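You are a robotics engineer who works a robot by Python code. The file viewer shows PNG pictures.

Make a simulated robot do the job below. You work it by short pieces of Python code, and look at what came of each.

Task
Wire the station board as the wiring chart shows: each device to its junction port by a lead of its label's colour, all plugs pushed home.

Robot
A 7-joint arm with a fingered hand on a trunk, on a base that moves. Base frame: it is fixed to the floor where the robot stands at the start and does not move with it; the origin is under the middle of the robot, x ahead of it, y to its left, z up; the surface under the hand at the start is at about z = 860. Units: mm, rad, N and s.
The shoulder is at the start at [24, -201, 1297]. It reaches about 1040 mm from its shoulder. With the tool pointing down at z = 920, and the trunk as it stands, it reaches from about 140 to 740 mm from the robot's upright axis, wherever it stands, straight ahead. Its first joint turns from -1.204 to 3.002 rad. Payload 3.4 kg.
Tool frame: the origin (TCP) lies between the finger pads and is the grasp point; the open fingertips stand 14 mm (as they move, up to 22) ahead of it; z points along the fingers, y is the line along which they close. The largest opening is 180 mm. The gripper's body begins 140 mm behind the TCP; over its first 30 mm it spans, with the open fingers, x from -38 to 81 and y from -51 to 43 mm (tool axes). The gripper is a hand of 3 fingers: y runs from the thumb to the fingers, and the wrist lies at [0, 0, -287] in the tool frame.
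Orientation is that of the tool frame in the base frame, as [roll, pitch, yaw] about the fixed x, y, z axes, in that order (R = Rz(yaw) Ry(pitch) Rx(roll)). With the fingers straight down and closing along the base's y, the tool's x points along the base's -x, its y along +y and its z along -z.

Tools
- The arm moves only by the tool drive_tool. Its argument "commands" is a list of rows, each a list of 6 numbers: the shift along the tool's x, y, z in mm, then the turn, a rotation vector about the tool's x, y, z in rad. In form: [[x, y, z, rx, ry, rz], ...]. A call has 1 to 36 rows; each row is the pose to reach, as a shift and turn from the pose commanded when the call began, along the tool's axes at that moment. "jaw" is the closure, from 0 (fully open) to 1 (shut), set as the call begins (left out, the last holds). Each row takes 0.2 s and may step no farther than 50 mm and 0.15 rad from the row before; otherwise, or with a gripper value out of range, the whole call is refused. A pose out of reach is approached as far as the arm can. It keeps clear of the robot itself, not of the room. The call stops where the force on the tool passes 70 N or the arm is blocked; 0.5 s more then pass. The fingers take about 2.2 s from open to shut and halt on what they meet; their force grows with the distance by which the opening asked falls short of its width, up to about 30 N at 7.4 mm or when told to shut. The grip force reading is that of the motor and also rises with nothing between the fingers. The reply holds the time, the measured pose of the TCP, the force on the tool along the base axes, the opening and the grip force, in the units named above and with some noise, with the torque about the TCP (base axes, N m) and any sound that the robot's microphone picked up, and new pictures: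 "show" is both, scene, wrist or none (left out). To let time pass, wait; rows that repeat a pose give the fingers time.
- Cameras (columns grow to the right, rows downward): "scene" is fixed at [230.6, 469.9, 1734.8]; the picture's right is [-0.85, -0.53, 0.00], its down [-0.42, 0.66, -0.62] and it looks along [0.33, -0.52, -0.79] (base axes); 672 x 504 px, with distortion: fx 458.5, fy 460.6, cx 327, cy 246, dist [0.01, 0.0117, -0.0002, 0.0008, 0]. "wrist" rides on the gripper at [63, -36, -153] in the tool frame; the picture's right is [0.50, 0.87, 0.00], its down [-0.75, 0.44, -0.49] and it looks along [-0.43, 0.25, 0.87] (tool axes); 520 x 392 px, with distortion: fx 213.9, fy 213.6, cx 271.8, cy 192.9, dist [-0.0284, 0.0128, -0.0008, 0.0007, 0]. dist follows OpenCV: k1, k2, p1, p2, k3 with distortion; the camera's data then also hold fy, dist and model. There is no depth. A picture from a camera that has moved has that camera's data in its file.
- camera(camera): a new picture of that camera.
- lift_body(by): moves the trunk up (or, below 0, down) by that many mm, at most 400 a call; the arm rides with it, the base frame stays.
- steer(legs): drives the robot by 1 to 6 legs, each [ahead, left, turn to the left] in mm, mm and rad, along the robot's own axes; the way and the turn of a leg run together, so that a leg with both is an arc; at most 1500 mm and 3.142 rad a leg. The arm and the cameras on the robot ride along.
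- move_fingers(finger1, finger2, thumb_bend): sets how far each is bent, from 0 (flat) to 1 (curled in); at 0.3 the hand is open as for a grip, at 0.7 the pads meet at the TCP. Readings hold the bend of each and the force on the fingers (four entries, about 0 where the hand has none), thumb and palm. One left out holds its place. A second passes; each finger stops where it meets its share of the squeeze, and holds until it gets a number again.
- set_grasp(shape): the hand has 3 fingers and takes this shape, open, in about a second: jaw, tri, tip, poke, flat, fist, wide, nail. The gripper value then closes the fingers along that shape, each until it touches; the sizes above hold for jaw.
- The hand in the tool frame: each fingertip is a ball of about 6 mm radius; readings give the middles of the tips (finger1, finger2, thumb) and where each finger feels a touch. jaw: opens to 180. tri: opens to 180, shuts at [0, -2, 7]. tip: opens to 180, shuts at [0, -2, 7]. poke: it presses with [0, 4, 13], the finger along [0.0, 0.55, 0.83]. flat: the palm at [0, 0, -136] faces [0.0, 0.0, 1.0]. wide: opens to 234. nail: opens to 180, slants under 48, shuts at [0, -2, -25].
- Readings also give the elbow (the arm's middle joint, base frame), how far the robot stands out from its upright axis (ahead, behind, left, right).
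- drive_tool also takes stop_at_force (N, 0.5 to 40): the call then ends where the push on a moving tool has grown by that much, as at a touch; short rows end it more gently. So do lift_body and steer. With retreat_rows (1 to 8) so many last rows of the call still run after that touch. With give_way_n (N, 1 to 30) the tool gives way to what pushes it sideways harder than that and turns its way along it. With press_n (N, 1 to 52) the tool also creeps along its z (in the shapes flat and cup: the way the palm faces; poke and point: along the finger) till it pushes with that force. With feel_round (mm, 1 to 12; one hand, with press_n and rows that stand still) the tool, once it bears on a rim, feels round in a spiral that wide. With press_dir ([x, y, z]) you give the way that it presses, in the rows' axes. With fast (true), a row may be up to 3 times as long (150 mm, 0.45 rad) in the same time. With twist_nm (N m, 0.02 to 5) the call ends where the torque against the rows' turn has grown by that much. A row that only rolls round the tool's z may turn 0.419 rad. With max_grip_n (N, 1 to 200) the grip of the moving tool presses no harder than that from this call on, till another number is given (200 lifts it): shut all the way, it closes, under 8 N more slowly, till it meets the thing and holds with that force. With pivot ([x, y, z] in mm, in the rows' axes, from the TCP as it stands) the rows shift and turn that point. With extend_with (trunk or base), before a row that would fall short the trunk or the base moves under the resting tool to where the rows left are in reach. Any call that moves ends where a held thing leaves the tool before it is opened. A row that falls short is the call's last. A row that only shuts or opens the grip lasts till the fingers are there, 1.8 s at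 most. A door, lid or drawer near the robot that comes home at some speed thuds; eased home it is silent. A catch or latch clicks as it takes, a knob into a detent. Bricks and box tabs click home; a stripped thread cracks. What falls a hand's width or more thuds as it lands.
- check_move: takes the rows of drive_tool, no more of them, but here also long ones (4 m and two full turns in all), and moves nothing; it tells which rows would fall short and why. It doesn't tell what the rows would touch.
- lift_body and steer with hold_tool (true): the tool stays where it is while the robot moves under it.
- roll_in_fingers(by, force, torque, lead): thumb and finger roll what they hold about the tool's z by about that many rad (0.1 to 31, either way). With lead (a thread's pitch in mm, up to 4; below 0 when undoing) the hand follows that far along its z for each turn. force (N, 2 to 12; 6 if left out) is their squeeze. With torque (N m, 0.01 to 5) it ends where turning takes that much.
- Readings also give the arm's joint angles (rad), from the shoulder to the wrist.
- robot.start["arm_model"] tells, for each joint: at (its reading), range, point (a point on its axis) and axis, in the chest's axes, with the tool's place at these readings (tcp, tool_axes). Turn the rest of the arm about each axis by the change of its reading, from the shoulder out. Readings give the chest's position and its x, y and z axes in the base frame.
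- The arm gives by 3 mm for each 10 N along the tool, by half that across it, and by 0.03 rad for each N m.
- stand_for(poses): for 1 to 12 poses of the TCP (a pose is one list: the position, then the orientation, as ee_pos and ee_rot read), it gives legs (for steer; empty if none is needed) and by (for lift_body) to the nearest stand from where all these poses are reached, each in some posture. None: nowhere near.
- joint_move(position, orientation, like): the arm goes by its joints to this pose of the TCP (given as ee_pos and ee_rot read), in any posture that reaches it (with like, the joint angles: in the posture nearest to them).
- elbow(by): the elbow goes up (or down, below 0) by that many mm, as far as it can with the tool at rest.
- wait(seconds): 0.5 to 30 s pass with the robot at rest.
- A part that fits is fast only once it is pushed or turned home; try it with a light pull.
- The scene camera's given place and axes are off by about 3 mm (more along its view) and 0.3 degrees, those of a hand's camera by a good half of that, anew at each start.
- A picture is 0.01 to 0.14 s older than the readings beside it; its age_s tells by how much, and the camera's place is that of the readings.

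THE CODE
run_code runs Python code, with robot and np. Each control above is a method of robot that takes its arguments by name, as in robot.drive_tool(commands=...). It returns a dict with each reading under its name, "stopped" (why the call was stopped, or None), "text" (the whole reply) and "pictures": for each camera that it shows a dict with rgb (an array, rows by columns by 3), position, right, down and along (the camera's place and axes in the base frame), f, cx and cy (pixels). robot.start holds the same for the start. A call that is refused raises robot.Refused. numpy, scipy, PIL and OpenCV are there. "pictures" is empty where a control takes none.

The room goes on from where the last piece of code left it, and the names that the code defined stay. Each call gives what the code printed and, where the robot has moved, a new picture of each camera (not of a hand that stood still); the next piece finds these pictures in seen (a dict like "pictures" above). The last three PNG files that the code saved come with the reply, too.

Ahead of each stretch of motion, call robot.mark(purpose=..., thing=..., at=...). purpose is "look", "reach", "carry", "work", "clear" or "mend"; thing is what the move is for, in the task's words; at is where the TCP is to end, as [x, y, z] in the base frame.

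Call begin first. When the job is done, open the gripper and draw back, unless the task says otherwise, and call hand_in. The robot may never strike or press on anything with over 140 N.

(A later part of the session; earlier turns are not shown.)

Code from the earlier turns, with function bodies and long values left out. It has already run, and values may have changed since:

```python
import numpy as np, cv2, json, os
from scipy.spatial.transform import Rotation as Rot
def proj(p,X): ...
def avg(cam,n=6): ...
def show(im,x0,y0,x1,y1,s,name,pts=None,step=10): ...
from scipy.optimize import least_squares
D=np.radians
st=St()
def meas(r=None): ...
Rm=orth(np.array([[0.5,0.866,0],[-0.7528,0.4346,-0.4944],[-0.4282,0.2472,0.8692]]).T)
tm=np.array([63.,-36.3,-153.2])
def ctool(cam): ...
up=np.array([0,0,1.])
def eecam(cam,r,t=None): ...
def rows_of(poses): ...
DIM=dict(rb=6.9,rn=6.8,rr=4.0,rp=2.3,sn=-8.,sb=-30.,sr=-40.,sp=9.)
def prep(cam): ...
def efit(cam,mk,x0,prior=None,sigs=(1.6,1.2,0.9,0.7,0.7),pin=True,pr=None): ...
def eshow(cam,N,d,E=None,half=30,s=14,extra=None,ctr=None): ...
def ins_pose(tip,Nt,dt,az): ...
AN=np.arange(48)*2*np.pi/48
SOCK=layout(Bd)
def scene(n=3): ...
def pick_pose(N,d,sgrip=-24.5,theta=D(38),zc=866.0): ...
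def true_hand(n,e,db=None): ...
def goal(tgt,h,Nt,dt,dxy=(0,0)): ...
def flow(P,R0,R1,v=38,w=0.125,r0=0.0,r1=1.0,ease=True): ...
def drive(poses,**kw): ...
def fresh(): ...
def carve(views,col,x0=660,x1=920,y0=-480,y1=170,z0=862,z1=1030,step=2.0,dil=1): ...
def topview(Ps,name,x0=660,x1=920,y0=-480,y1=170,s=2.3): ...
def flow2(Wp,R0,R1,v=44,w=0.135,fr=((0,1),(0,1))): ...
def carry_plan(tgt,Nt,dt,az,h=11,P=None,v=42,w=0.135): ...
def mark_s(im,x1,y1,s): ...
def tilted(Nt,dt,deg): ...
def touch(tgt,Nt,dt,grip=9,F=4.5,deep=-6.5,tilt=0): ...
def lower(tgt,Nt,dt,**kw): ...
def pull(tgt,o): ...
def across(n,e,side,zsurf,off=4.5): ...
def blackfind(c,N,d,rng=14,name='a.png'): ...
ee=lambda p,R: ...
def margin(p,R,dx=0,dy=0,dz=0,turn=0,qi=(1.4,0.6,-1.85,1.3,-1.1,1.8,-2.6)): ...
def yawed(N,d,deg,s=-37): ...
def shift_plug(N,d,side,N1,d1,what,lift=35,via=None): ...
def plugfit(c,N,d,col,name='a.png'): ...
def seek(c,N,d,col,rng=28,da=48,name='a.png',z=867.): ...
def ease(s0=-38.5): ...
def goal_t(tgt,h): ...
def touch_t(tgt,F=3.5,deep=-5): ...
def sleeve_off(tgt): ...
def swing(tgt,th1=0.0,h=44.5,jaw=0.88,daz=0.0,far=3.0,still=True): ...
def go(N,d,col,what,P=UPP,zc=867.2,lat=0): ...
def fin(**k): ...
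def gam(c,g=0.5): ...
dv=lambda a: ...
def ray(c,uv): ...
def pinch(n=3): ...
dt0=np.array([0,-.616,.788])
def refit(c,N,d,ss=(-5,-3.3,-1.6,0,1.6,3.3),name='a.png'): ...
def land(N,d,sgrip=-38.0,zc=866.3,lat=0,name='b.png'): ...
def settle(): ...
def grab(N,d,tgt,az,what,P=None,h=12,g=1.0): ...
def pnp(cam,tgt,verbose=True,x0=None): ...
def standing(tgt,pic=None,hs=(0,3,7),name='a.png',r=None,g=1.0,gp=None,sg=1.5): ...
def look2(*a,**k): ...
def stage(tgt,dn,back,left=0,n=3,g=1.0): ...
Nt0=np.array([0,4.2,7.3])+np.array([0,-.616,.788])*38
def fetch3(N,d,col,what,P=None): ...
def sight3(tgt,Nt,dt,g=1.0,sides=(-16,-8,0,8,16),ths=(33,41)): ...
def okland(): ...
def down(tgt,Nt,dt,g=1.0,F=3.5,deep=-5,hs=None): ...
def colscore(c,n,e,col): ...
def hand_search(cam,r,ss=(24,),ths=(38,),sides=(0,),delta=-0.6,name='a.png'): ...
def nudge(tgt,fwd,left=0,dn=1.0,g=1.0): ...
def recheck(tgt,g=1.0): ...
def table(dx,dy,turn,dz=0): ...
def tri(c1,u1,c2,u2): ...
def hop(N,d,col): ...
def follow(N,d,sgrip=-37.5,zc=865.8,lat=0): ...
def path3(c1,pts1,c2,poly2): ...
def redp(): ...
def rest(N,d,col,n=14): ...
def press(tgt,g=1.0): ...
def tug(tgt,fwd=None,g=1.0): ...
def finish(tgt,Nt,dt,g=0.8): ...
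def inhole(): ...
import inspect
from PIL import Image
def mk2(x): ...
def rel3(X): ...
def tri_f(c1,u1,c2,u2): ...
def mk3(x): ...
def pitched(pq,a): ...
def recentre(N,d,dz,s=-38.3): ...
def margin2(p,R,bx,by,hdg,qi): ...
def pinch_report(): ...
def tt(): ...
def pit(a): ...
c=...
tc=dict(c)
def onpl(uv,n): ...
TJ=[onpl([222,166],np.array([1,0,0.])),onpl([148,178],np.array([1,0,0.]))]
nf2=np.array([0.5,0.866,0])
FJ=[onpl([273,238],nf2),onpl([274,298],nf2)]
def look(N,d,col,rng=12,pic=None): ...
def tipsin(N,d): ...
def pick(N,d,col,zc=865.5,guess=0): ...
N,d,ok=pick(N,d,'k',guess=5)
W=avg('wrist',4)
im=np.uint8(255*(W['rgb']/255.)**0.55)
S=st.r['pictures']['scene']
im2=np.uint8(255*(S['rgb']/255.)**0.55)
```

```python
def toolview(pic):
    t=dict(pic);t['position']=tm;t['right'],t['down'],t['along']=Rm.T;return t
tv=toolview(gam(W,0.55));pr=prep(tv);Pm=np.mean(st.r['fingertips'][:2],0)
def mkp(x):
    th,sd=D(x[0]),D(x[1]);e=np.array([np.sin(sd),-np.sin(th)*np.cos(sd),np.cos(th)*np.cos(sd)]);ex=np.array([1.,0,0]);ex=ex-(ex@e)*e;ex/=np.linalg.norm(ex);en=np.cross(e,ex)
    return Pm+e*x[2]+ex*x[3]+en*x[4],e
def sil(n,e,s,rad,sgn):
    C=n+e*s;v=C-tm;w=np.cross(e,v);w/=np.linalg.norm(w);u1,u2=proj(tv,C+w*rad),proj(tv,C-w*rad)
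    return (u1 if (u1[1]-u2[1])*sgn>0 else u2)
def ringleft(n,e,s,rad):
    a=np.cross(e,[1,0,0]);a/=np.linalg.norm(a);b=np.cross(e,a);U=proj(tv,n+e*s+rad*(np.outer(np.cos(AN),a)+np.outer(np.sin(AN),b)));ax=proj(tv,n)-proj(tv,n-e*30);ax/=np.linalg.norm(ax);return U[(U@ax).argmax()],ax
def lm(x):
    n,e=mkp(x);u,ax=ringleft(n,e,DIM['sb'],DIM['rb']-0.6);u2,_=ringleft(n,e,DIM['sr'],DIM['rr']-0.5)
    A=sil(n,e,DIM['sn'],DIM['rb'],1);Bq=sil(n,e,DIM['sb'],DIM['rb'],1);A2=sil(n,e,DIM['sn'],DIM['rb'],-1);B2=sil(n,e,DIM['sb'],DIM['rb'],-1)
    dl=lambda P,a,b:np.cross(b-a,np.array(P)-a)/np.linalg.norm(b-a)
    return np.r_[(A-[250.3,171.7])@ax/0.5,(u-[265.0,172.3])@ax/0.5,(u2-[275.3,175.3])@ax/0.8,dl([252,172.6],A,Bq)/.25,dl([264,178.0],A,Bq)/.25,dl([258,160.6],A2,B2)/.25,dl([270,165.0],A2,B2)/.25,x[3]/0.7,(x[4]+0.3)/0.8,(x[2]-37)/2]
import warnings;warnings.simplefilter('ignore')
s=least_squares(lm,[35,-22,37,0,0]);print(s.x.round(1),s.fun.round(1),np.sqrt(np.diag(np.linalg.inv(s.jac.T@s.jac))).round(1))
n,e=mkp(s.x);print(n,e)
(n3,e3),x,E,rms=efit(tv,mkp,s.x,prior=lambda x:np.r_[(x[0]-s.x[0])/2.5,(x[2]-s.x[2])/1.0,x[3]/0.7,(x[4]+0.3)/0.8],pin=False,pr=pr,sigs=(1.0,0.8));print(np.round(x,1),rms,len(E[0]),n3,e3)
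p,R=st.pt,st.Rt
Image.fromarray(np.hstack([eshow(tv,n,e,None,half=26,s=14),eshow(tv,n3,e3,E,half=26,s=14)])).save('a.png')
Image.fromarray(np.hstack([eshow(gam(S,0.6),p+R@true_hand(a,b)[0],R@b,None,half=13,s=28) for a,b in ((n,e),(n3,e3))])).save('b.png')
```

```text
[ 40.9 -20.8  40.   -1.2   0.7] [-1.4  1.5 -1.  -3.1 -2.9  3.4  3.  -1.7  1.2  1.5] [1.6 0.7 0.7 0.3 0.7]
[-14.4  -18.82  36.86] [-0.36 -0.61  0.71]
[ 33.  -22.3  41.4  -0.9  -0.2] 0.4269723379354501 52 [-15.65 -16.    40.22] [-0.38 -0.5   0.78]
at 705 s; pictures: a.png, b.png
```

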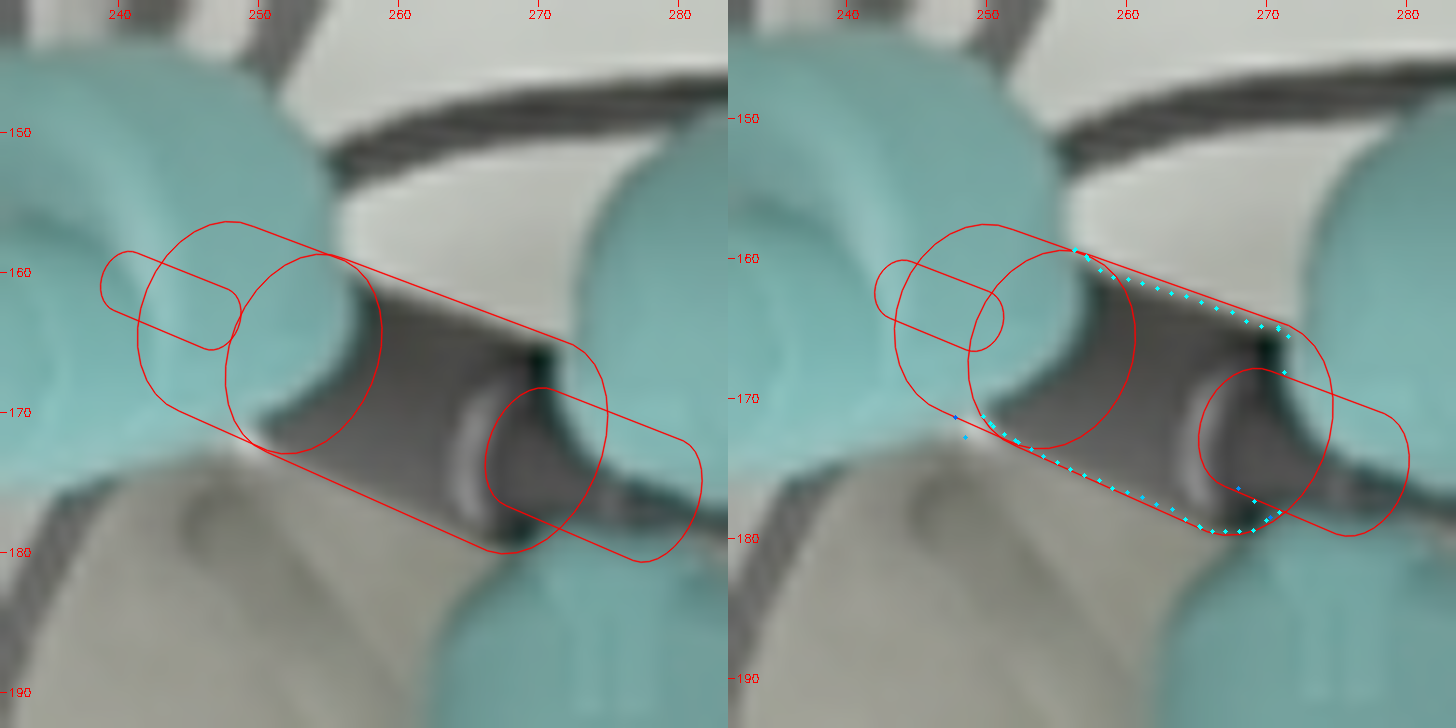

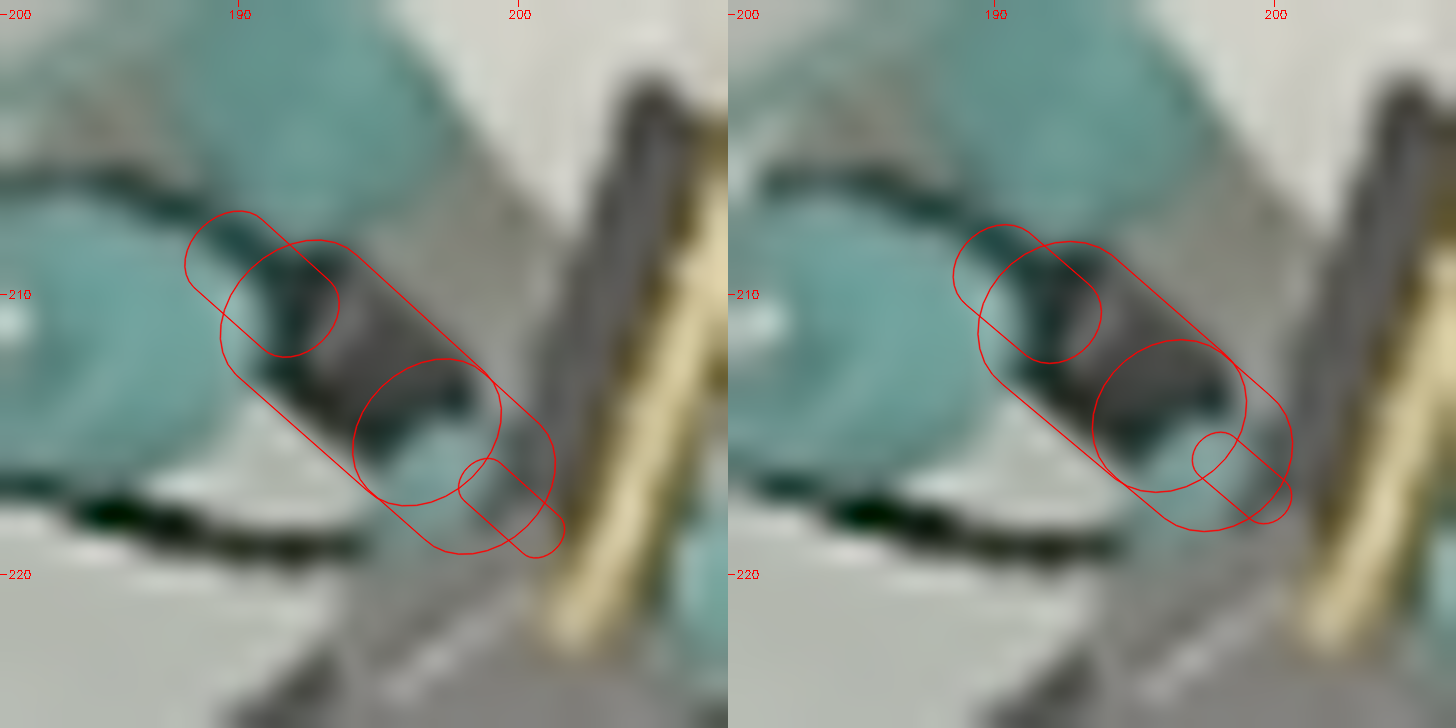

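```python
outs=[]
for g in (1.0,1.3):
    tv=toolview(gam(W,g));pr=prep(tv)
    for th in (33,38,43):
        (n3,e3),x,E,rms=efit(tv,mkp,[th,-21,39,-0.8,0.2],prior=lambda x:np.r_[(x[0]-38)/8,(x[2]-38)/2.0,x[3]/0.8,(x[4]+0.3)/0.8],pin=False,pr=pr,sigs=(1.3,1.0,0.8));print(g,np.round(x,1),round(rms,2),len(E[0]),n3,(n3+e3*10).round(1));outs.append((n3,e3,E,x))
tv=toolview(gam(W,0.7))
Image.fromarray(np.hstack([eshow(tv,*outs[i][:3],half=26,s=14) for i in (1,2)])).save('a.png')
Image.fromarray(np.hstack([eshow(S,p+R@true_hand(*outs[i][:2])[0],R@outs[i][1],None,half=13,s=28) for i in (1,2)])).save('b.png')
```

```text
1.0 [ 29.7 -23.8  39.4  -0.5  -0.2] 0.33 36 [-15.47 -13.1   39.51] [-19.5 -17.6  47.5]
1.0 [ 29.2 -23.5  39.6  -0.7  -0.2] 0.31 37 [-15.52 -12.93  39.87] [-19.5 -17.4  47.9]
1.0 [ 25.8 -23.7  38.3  -0.7  -0.3] 0.18 40 [-15.16 -10.54  39.72] [-19.2 -14.5  48. ]
1.3 [ 29.9 -23.4  38.6  -0.7  -0.2] 0.24 36 [-15.08 -12.91  38.86] [-19.1 -17.5  46.8]
1.3 [ 29.3 -23.4  38.5  -0.7  -0.2] 0.22 37 [-15.06 -12.52  38.97] [-19. -17.  47.]
1.3 [ 27.7 -23.4  38.2  -0.8  -0.2] 0.16 39 [-14.99 -11.55  39.18] [-19.  -15.8  47.3]
at 705 s; pictures: a.png, b.png
```

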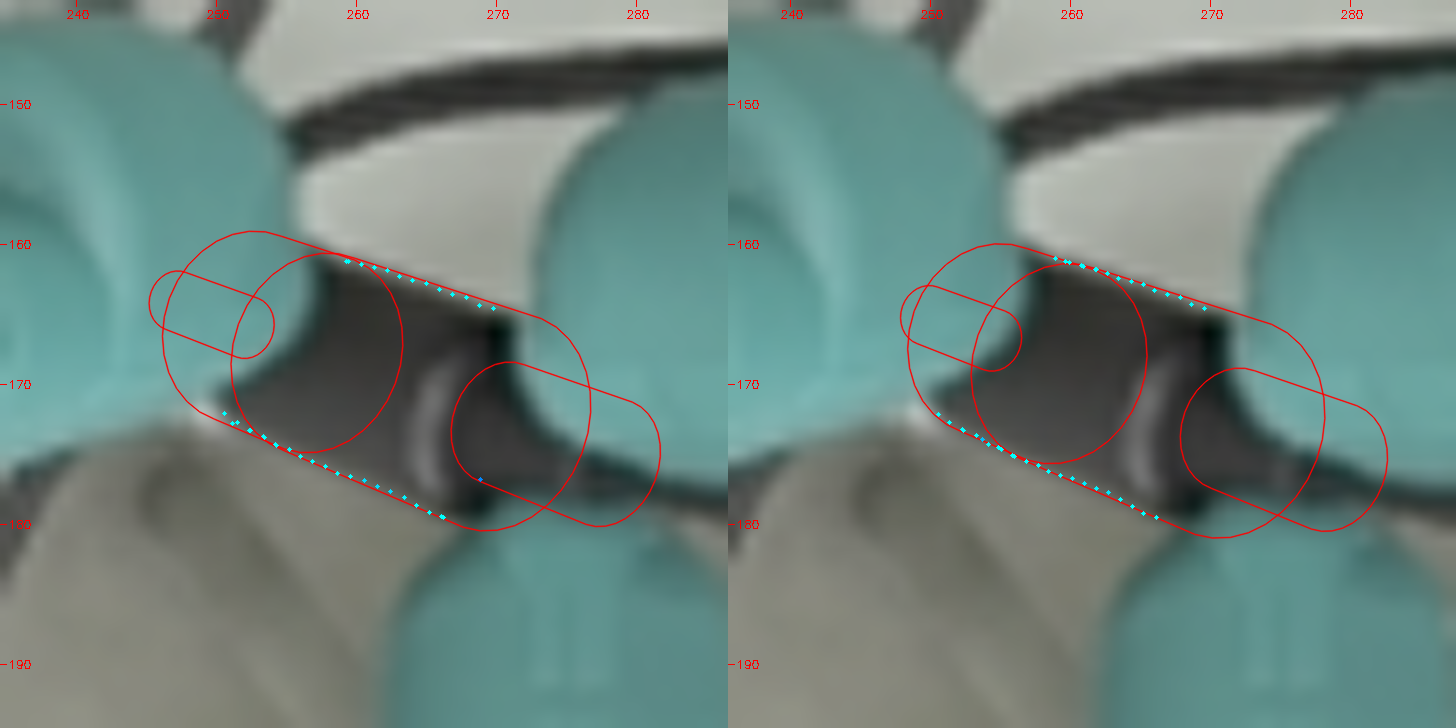

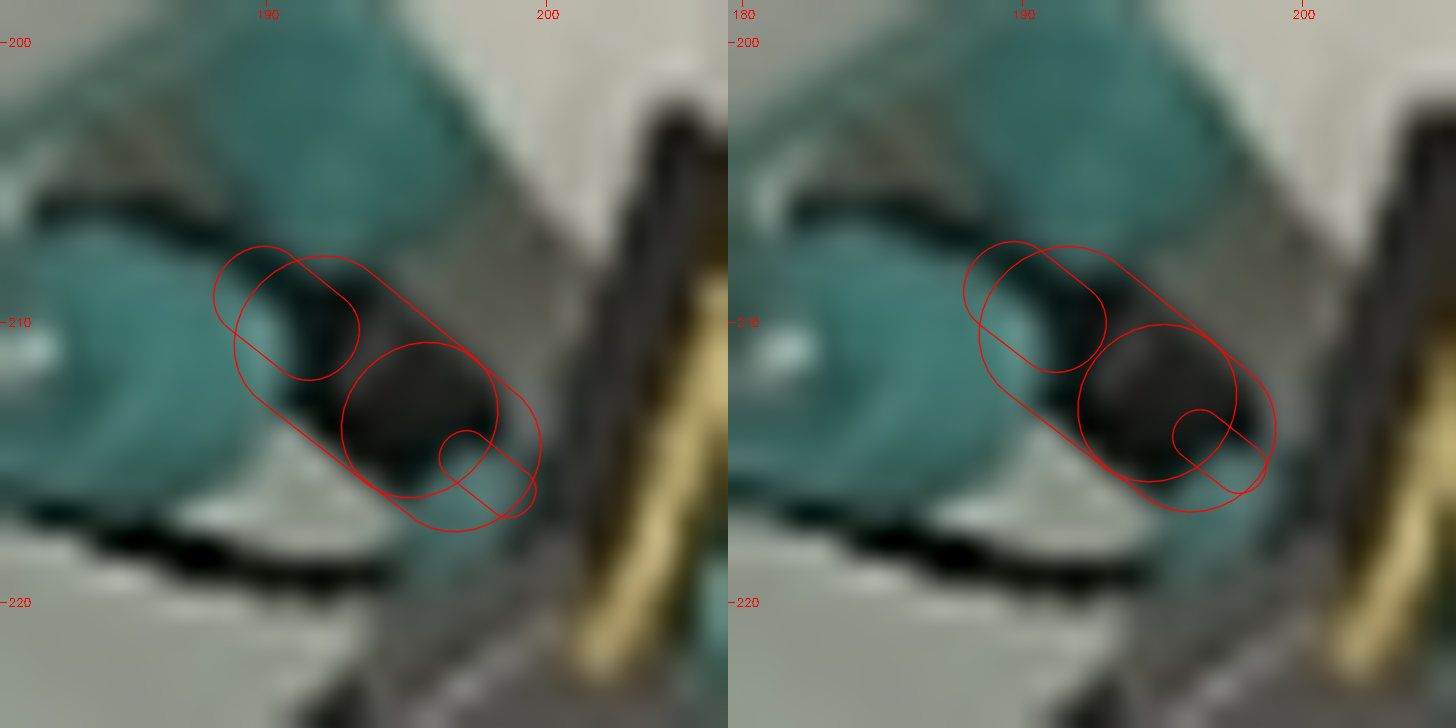

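```python
tv=toolview(W)
def ringpts(cam,n,e,s,rad):
    a=np.cross(e,[1,0,0]);a/=np.linalg.norm(a);b=np.cross(e,a);an=np.linspace(0,2*np.pi,181);return proj(cam,n+e*s+rad*(np.outer(np.cos(an),a)+np.outer(np.sin(an),b)))
def arcdist(cam,n,e,s,rad,P):
    U=ringpts(cam,n,e,s,rad);ax=proj(cam,n)-proj(cam,n-e*30);ax/=np.linalg.norm(ax);C=proj(cam,n+e*s);nn=np.array([-ax[1],ax[0]])
    m=(U-C)@ax>=0;l=(U[m]-C)@nn;o=np.argsort(l);return (np.array(P)-C)@ax-np.interp((np.array(P)-C)@nn,l[o],((U[m]-C)@ax)[o])
Eo=outs[5][2]
def lm(x):
    n,e=mkp(x);rb=DIM['rb']+x[5]
    A=sil(n,e,DIM['sn'],rb,1);Bq=sil(n,e,DIM['sb'],rb,1);A2=sil(n,e,DIM['sn'],rb,-1);B2=sil(n,e,DIM['sb'],rb,-1)
    dl=lambda P,a,b:np.cross(b-a,np.array(P)-a)/np.linalg.norm(b-a)
    return np.r_[arcdist(tv,n,e,DIM['sn'],rb,[250.2,171.3])/0.6,arcdist(tv,n,e,DIM['sb'],rb-0.7,[264.9,173])/0.4,arcdist(tv,n,e,DIM['sr'],DIM['rr']-0.5,[275.2,175.8])/0.7,
      dl([252,173.0],A,Bq)/.25,dl([265,179.0],A,Bq)/.25,dl([259,161.1],A2,B2)/.25,dl([269,164.6],A2,B2)/.25,x[3]/0.9,(x[4]+0.3)/0.8,(x[2]-38)/2,x[5]/0.3]
s=least_squares(lm,[33,-22,39,0,0,0]);print(s.x.round(1),s.fun.round(1),np.sqrt(np.diag(np.linalg.inv(s.jac.T@s.jac))).round(1))
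n,e=mkp(s.x);print(n,e,n+e*10)
Image.fromarray(np.hstack([eshow(gam(tv,0.7),n,e,None,half=26,s=14),eshow(gam(S,0.7),p+R@true_hand(n,e)[0],R@e,None,half=13,s=28)])).save('a.png')
pg,Rg=goal('Y1',5,n,e);print(pg,Rot.from_matrix(Rg).as_euler('xyz'),margin(pg,Rg,qi=np.array(st.r['joint angles'])))
print([(pg+Rg@x).round(0) for x in TJ+[np.array([63,-36,-153])]])
```

```text
[ 34.8 -22.2  39.   -1.   -0.5  -0.4] [ 0.3 -0.3  0.4 -0.7  0.2  0.5  0.1 -1.2 -0.2  0.5 -1.4] [1.9 0.8 0.8 0.3 0.7 0.1]
[-14.79 -15.88  37.58] [-0.38 -0.53  0.76] [-18.57 -21.16  45.19]
[861.23  35.82 970.9 ] [ 2.53 -0.39  0.99] (0.62, 5, 0.0, array([ 1.62,  0.64, -1.7 ,  1.66, -2.24,  1.17, -1.24]), array([ 508., -253., 1274.]))
[array([825.,  61., 968.]), array([781.,  80., 989.]), array([ 774.,  116., 1092.])]
at 705 s; pictures: a.png
```

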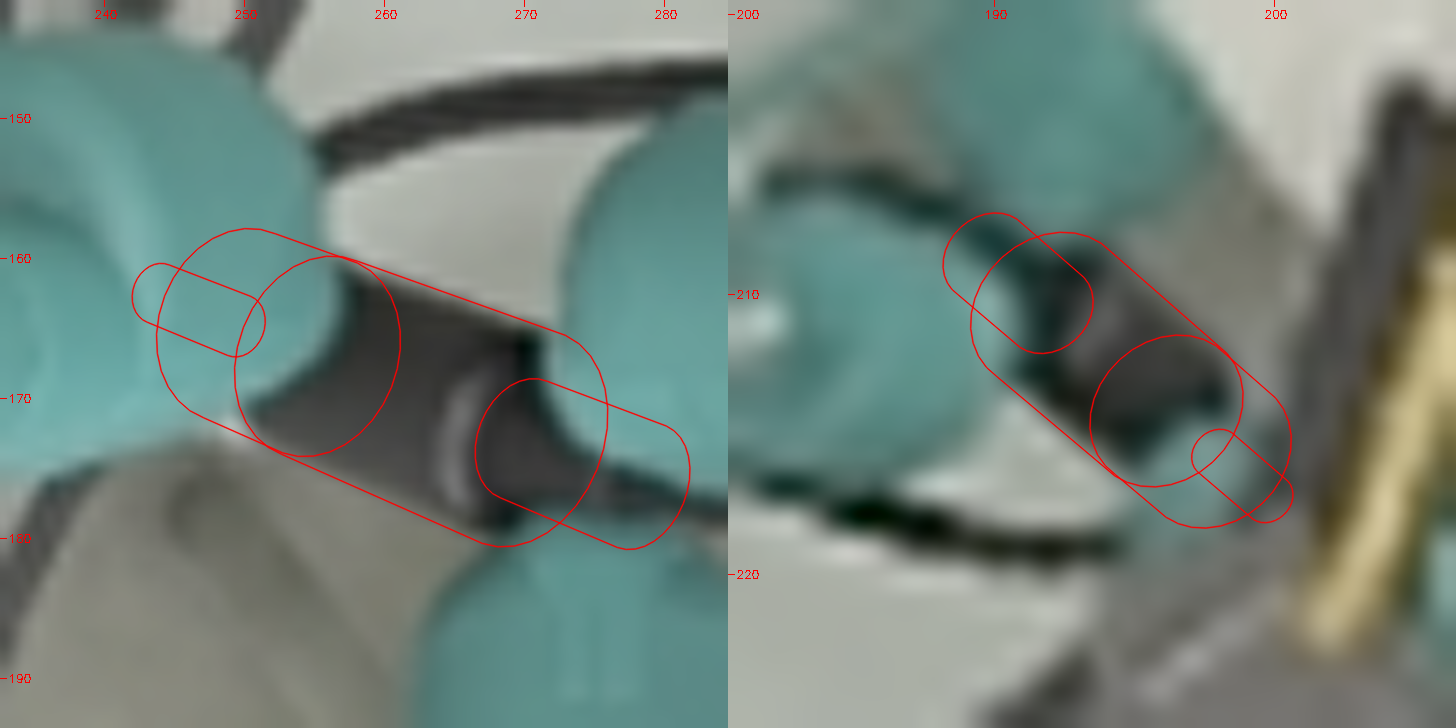

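```python
Nt,dt=n,e;st.az=D(-8)
pg,Rg=goal('Y1',9,Nt,dt);print([(pg+Rg@x).round(0) for x in TJ])
ps=flow([st.p,pg+up*4,pg],st.R,Rg,v=20,w=0.12)
t=robot.check_move(commands=rows_of(ps+[(pg-up*28,Rg)]))['text'];print(t)
if 'every row is in reach' in t:
    robot.mark(purpose='carry',thing='black plug into Y1',at=[float(v) for v in pg-up*12])
    r=drive(ps,show='wrist');print(r['time'],r['stopped'],r['ee_pos'],r['force'],r['finger forces'],r['fingertips'])
    W=avg('wrist',3);S=scene(3);st.r['pictures']={'wrist':W,'scene':S}
    c,o,EE=pnp(eecam(W,st.r),'Y1',x0=st.x0);p,R=ctool(c);print('tip',(p+R@(true_hand(Nt,dt)[0]+dt*10)-SOCK['Y1']).round(1))
    tv=toolview(W)
    Image.fromarray(np.hstack([eshow(gam(tv,0.6),Nt,dt,None,half=26,s=14,extra=[proj(c,SOCK['Y1'])]),eshow(gam(S,0.6),p+R@true_hand(Nt,dt)[0],R@dt,None,half=14,s=26,extra=[proj(S,SOCK['Y1'])])])).save('a.png')
    Image.fromarray(np.hstack([show(np.uint8(gam(W,0.6)['rgb']),235,145,290,200,14,None),show(np.uint8(gam(S,0.6)['rgb']),178,198,213,233,22,None)])).save('b.png')
```

```text
[array([820.,  50., 972.]), array([773.,  59., 993.])]
every row is in reach
fingertips at the last pose, as now bent (base frame): [[869.0, 40.0, 945.0], [868.0, 24.0, 941.0], [850.0, 44.0, 930.0]]
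706.3 None [860.1, 33.3, 975.0] [0.4, 0.0, -0.6] [4.4, 4.8, 0.1, 0.1, 0.0, 0.0] [[8.5, 2.2, 8.0], [-6.7, 7.5, 9.0], [0.5, -22.5, 7.1]]
pnp [ 0.45  1.17 -0.48  0.73 -0.95  4.11] {'X10': 0.05} TCP shift [ 0.8   1.69 -0.43]
tip [-0.3 -1.4  9.3]
at 706 s; pictures: scene, wrist, a.png, b.png
```

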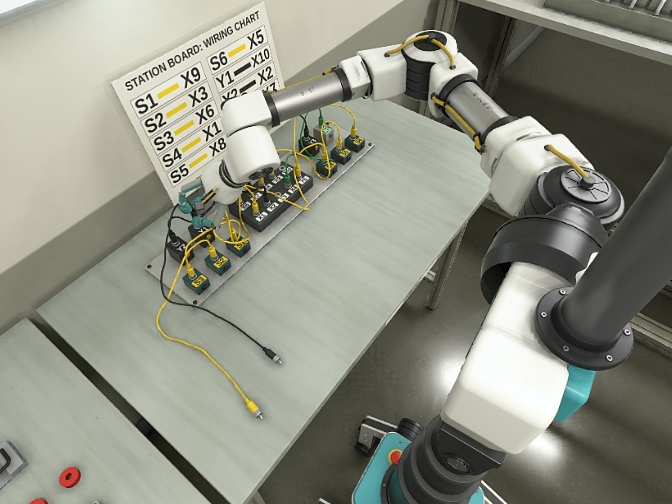

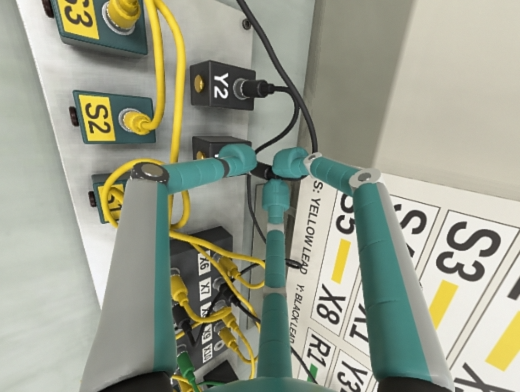

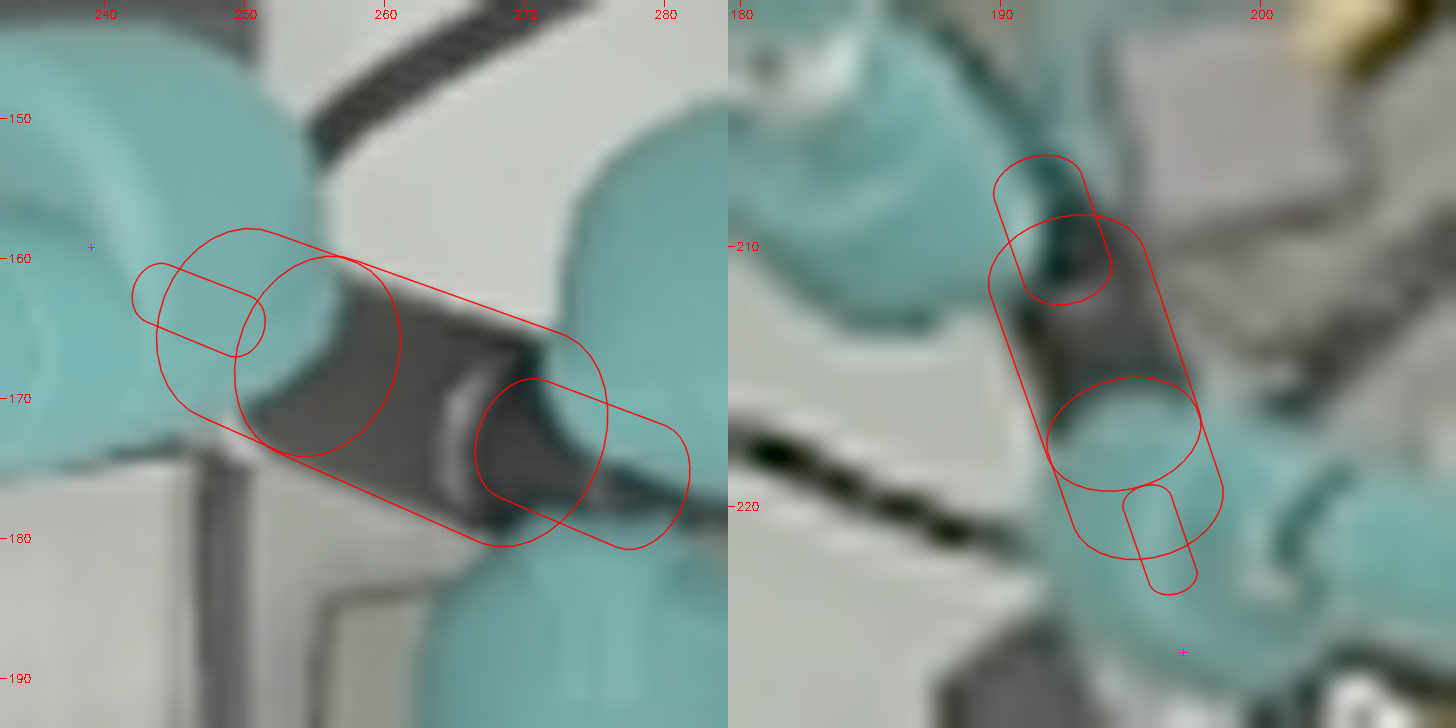

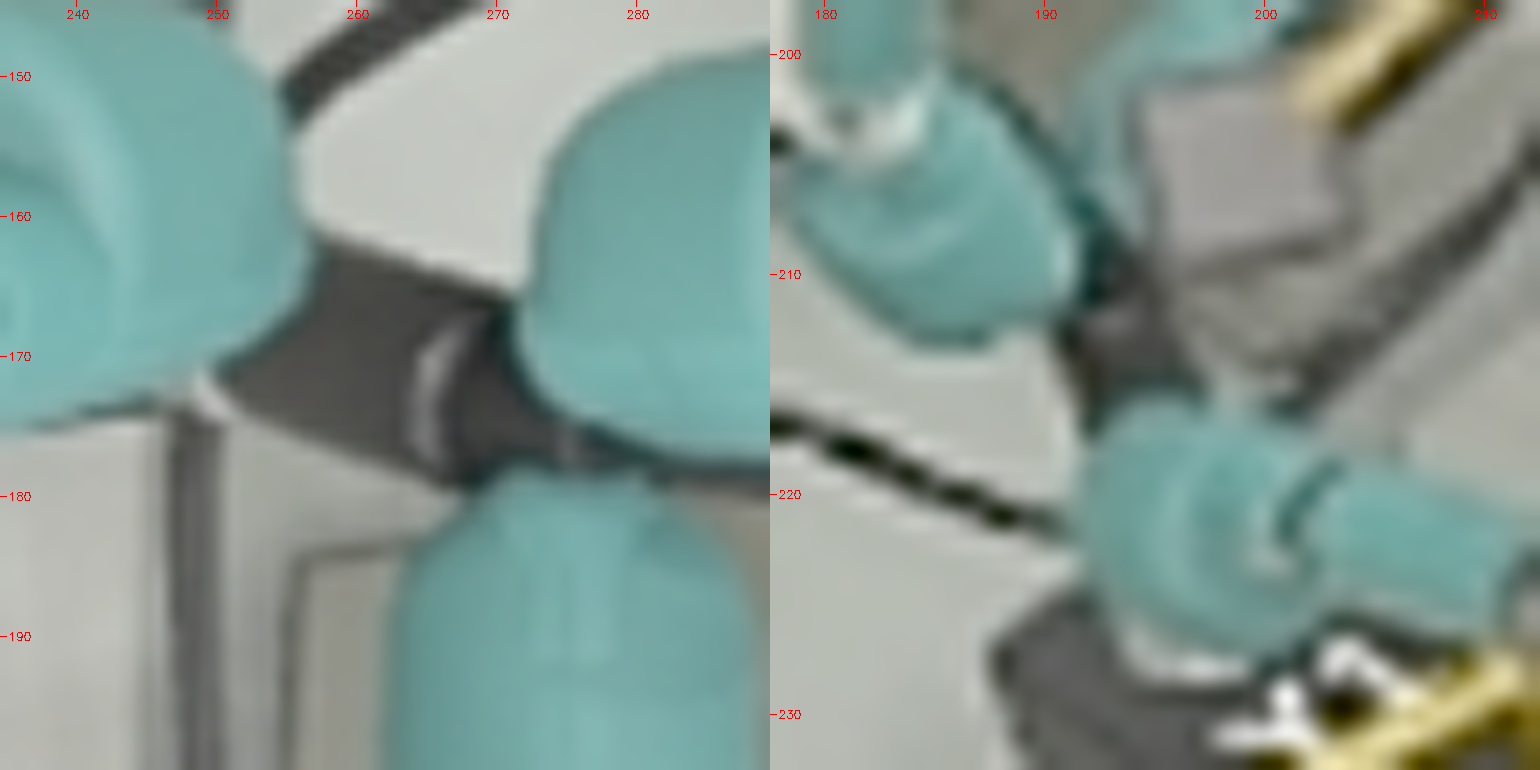

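```python
robot.mark(purpose='look',thing='black plug over Y1',at=[float(v) for v in st.p])
fin(thumb_bend=0.565);print(st.r['fingertips'])
W=avg('wrist',3);S=scene(3);st.r=dict(st.r);st.r['pictures']={'wrist':W,'scene':S}
c,o,EE=pnp(eecam(W,st.r),'Y1',x0=st.x0);p,R=ctool(c);print('tip',(p+R@(true_hand(Nt,dt)[0]+dt*10)-SOCK['Y1']).round(1))
tv=toolview(W)
Image.fromarray(np.hstack([eshow(gam(tv,0.7),Nt,dt,None,half=30,s=12,extra=[proj(c,SOCK['Y1'])],ctr=np.array([255,166])),eshow(gam(S,0.7),p+R@true_hand(Nt,dt)[0],R@dt,None,half=15,s=24,extra=[proj(S,SOCK['Y1'])],ctr=np.array([195,218]))])).save('a.png')
Image.fromarray(np.hstack([show(np.uint8(gam(W,0.7)['rgb']),225,140,280,195,14,None),show(np.uint8(gam(S,0.7)['rgb']),178,198,213,233,22,None)])).save('b.png')
```

```text
707.4 [0.7, 0.67, 0.58] [4.1, 4.8] [[6.9, 1.7, 7.4], [-7.6, 9.3, 9.4]] [[3.4, 3.2, 9.2], [-4.7, 6.0, 10.0], None] z [972.9 969.9] Fz -0.28
[[6.9, 1.7, 7.4], [-7.6, 9.3, 9.4], [0.4, -34.7, 7.6]]
pnp [ 0.64  1.05 -0.18  0.75 -1.53  3.  ] {'X10': 0.02, 'Y1': 0.03} TCP shift [ 1.    1.45 -0.07]
tip [-0.  -1.4  9.8]
at 708 s; pictures: scene, wrist, a.png, b.png
```

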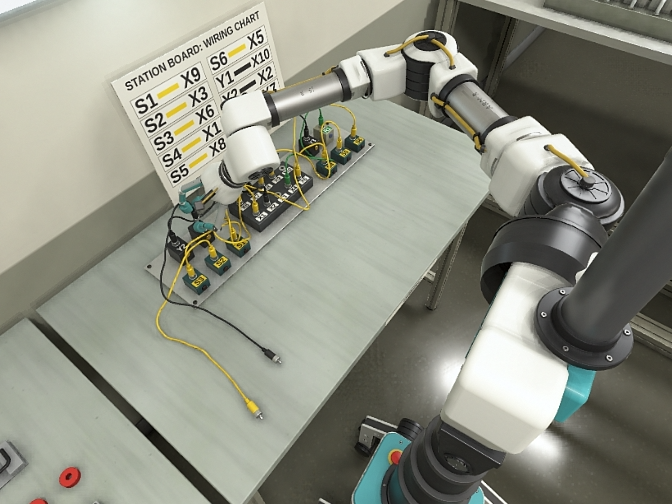

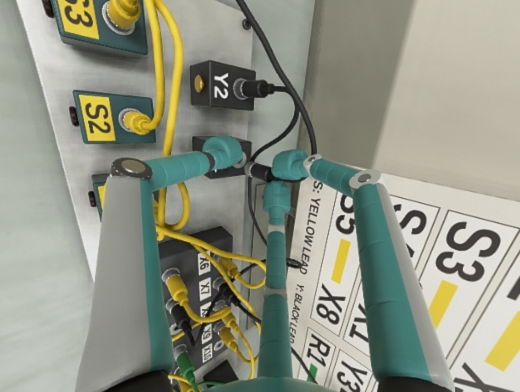

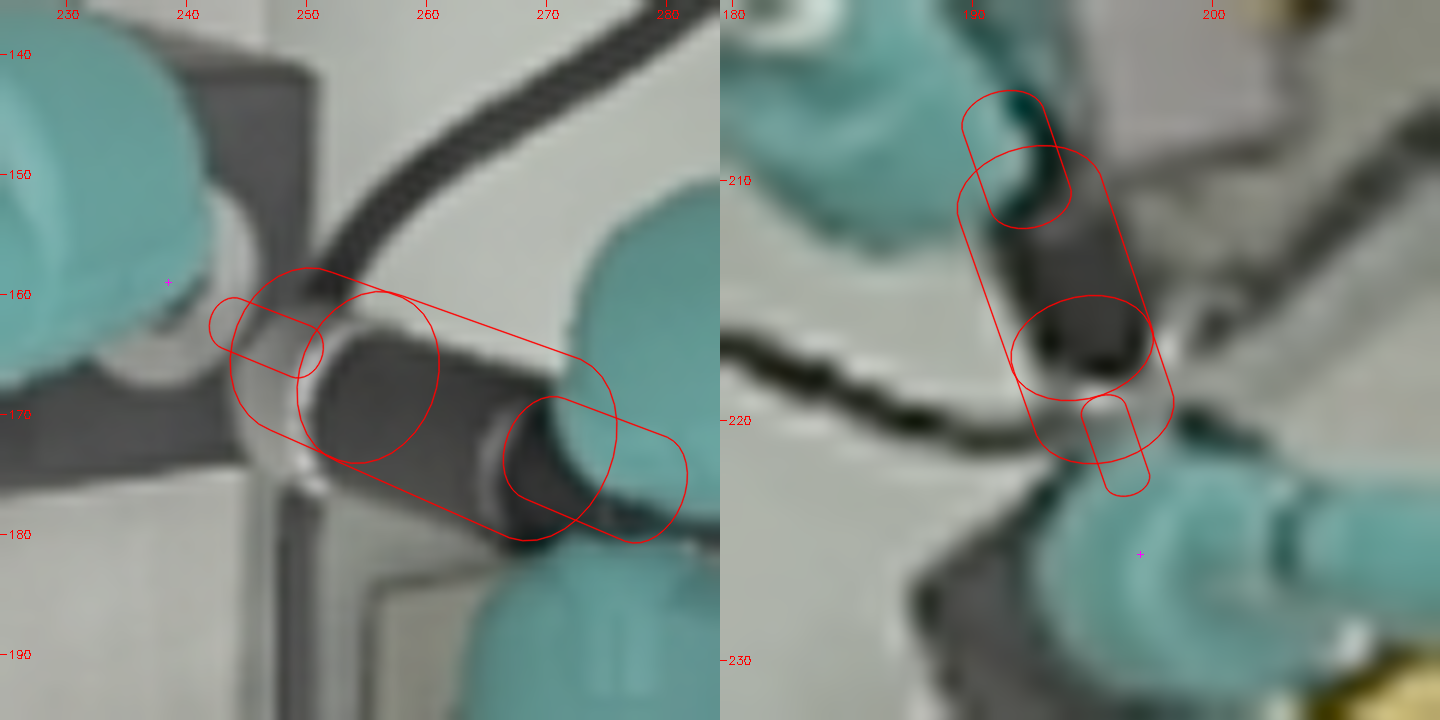

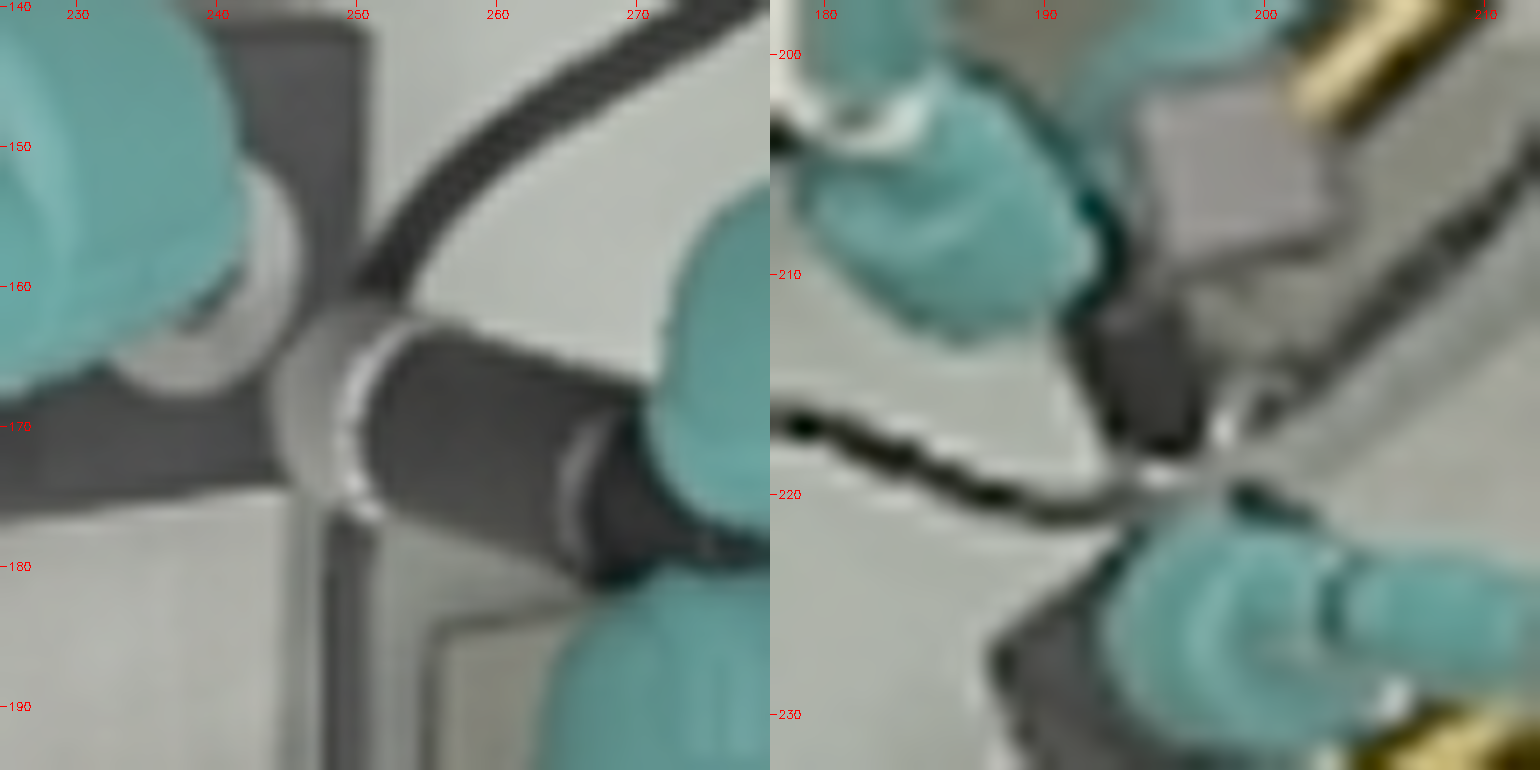

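```python
Pm=np.mean(st.r['fingertips'][:2],0);outs=[]
for g in (0.8,1.0):
    tv=toolview(gam(W,g));pr=prep(tv)
    for th in (30,34,38):
        (n3,e3),x,E,rms=efit(tv,mkp,[th,-24,38.5,-1.2,0.2],prior=lambda x:np.r_[(x[0]-35)/8,(x[2]-38)/2.0,x[3]/1.2,(x[4]+0.3)/0.9],pin=False,pr=pr,sigs=(1.5,1.1,0.8));print(g,np.round(x,1),round(rms,2),len(E[0]),n3,(n3+e3*10).round(1));outs.append((n3,e3,E,x))
tv=toolview(W)
def lm(x):
    n,e=mkp(x);rb=DIM['rb']+x[5]
    A=sil(n,e,DIM['sn'],rb,1);Bq=sil(n,e,DIM['sb'],rb,1);A2=sil(n,e,DIM['sn'],rb,-1);B2=sil(n,e,DIM['sb'],rb,-1)
    dl=lambda P,a,b:np.cross(b-a,np.array(P)-a)/np.linalg.norm(b-a)
    return np.r_[arcdist(tv,n,e,0,DIM['rn']+x[5],[243.9,167.5])/0.4,arcdist(tv,n,e,DIM['sn'],rb,[250.6,169.0])/0.4,arcdist(tv,n,e,DIM['sb'],rb-0.7,[265.3,175])/0.4,
      dl([253,175.9],A,Bq)/.25,dl([265,180.9],A,Bq)/.25,dl([257,162.9],A2,B2)/.25,dl([269,166.5],A2,B2)/.25,x[3]/1.2,(x[4]+0.3)/0.8,(x[2]-38)/2,x[5]/0.3]
s=least_squares(lm,[33,-22,39,0,0,0]);print(s.x.round(1),s.fun.round(1),np.sqrt(np.diag(np.linalg.inv(s.jac.T@s.jac))).round(1))
n,e=mkp(s.x);print(n,e,n+e*10)
Image.fromarray(np.hstack([eshow(gam(tv,0.7),*outs[4][:3],half=24,s=15,ctr=np.array([260,170])),eshow(gam(tv,0.7),n,e,None,half=24,s=15,ctr=np.array([260,170]))])).save('a.png')
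Image.fromarray(np.hstack([eshow(gam(S,0.8),p+R@true_hand(a,b)[0],R@b,None,half=13,s=28) for a,b in (outs[4][:2],(n,e))])).save('b.png')
```

```text
0.8 [ 21.  -26.   47.1  -0.4  -0.4] 0.43 89 [-21.41  -9.93  47.63] [-25.8 -13.1  56. ]
0.8 [ 37.4 -25.4  37.6  -0.5   0.7] 0.39 72 [-16.97 -14.4   35.7 ] [-21.3 -19.9  42.9]
0.8 [ 37.4 -25.4  37.7  -0.5   0.8] 0.39 73 [-16.96 -14.41  35.73] [-21.3 -19.9  42.9]
1.0 [ 20.1 -25.9  47.9  -0.5  -0.5] 0.44 86 [-21.7  -9.7  48.5] [-26.1 -12.8  56.9]
1.0 [ 36.9 -25.3  37.7  -0.5   0.5] 0.37 72 [-16.91 -14.37  35.79] [-21.2 -19.8  43. ]
1.0 [ 36.9 -25.3  37.7  -0.5   0.5] 0.37 72 [-16.91 -14.37  35.79] [-21.2 -19.8  43. ]
[ 35.1 -24.1  38.2  -0.9  -0.3  -0.4] [ 1.  -1.2  0.3 -0.8  0.3  0.6 -0.  -0.8  0.1  0.1 -1.3] [1.2 0.8 0.9 0.3 0.7 0.1]
[-16.84 -14.58  36.48] [-0.41 -0.53  0.75] [-20.92 -19.83  43.94]
at 708 s; pictures: a.png, b.png
```

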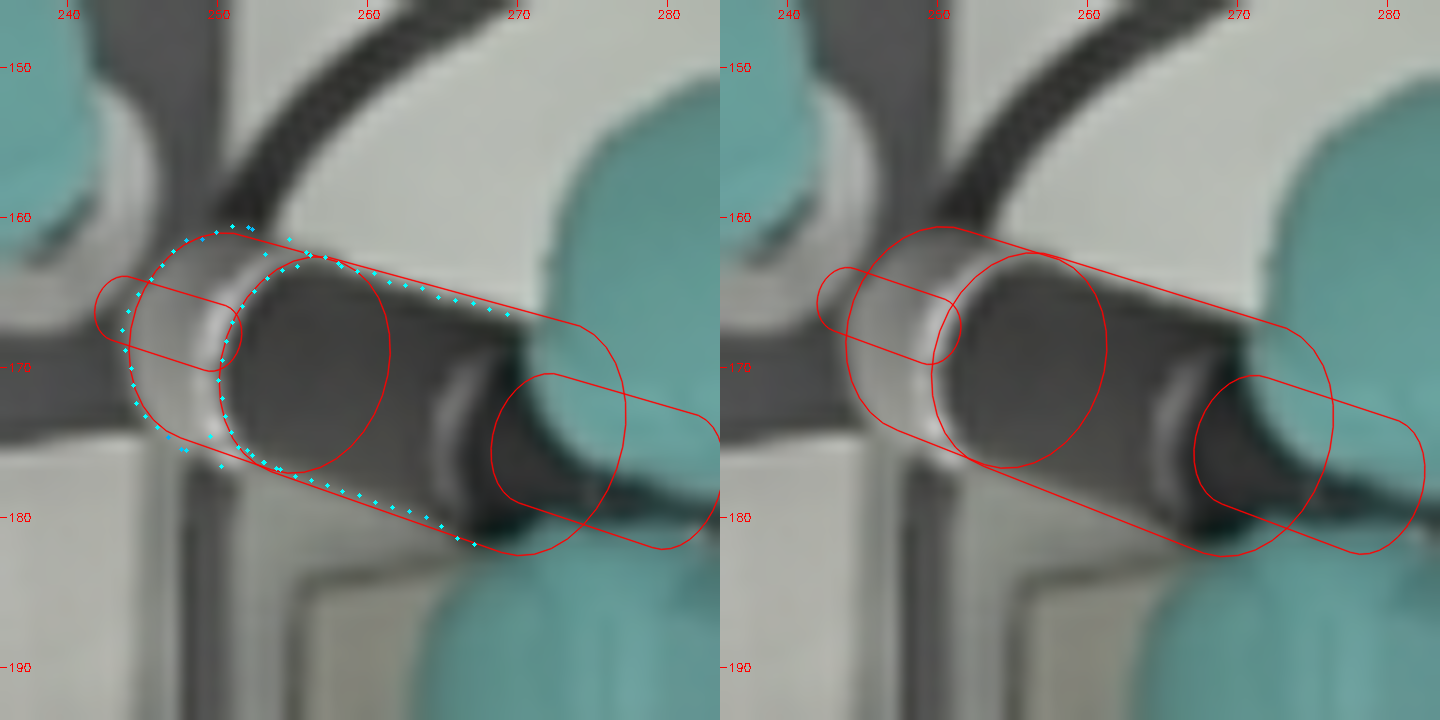

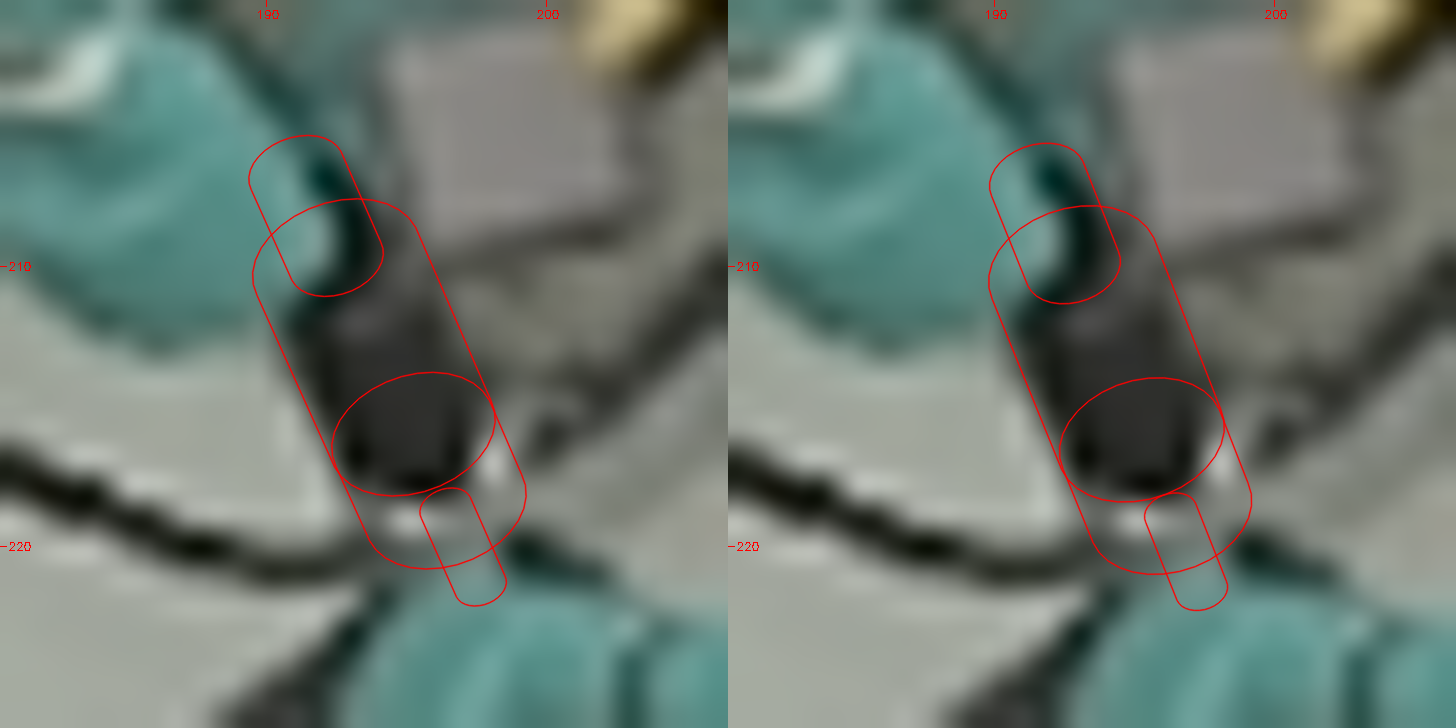

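```python
Nt=(outs[4][0]+n)/2;dt=(outs[4][1]+e);dt/=np.linalg.norm(dt)
st.x0=st.x.copy();st.cam=c;st.ps,st.Rs=st.p.copy(),st.R.copy();st.pt,st.Rt=p,R;st.dp=p-meas()[0]
st.err=p+R@(true_hand(Nt,dt)[0]+dt*10)-SOCK['Y1'];print(st.err,R@dt)
r=down('Y1',Nt,dt,g=0.9);print(inhole())
```

```text
[-0.96 -4.41 10.86] [-0.04 -0.03 -1.  ]
touched 709.8 stopped in row 8: [860.3, 36.0, 964.4] F [0.5, -0.2, 1.1] ff [3.9, 4.1, 0.0, 0.1, 0.1, 0.0] [[6.6, 2.8, 7.4], [-7.7, 10.6, 8.7], [-0.4, -36.3, 7.6]]
tip - socket by the readings [ 1.1 -0.7  0.4] []
   pinch rel socket (toward hand, left, up) [-1.7 -1.1 49.4] half width 7.2 F [0.5, -0.2, 1.1] ff [3.9, 4.1] 0.1 []
score 61 (colour 58) N [-19.28 -10.57  34.52] theta 33.4 side -29.9 tip [-24.25 -15.35  41.76] off x -0.4 n 0.1 s -36.7 rms 0.33 n=70
score 36 (colour 40) N [-17.13 -13.82  27.7 ] theta 47.0 side -29.1 tip [-22.   -20.21  33.65] off x -0.6 n 0.3 s -32.9 rms 0.44 n=63
score 26 (colour 18) N [-15.67 -13.67  31.3 ] theta 40.2 side -22.5 tip [-19.5  -19.64  38.36] off x -2.0 n -0.5 s -34.3 rms 0.43 n=52
pnp [-0.1   1.61 -0.36  0.44  0.58  3.41] {'X3': 0.06, 'X10': 0.03, 'Y1': 0.02} TCP shift [ 0.03  2.03 -0.45]
by the picture: tip (toward hand, left, up) [-0.1 -5.4  2.4] sleeve [-0.5 -0.8 48.1]
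False
at 710 s; pictures: scene, wrist, b.png
```

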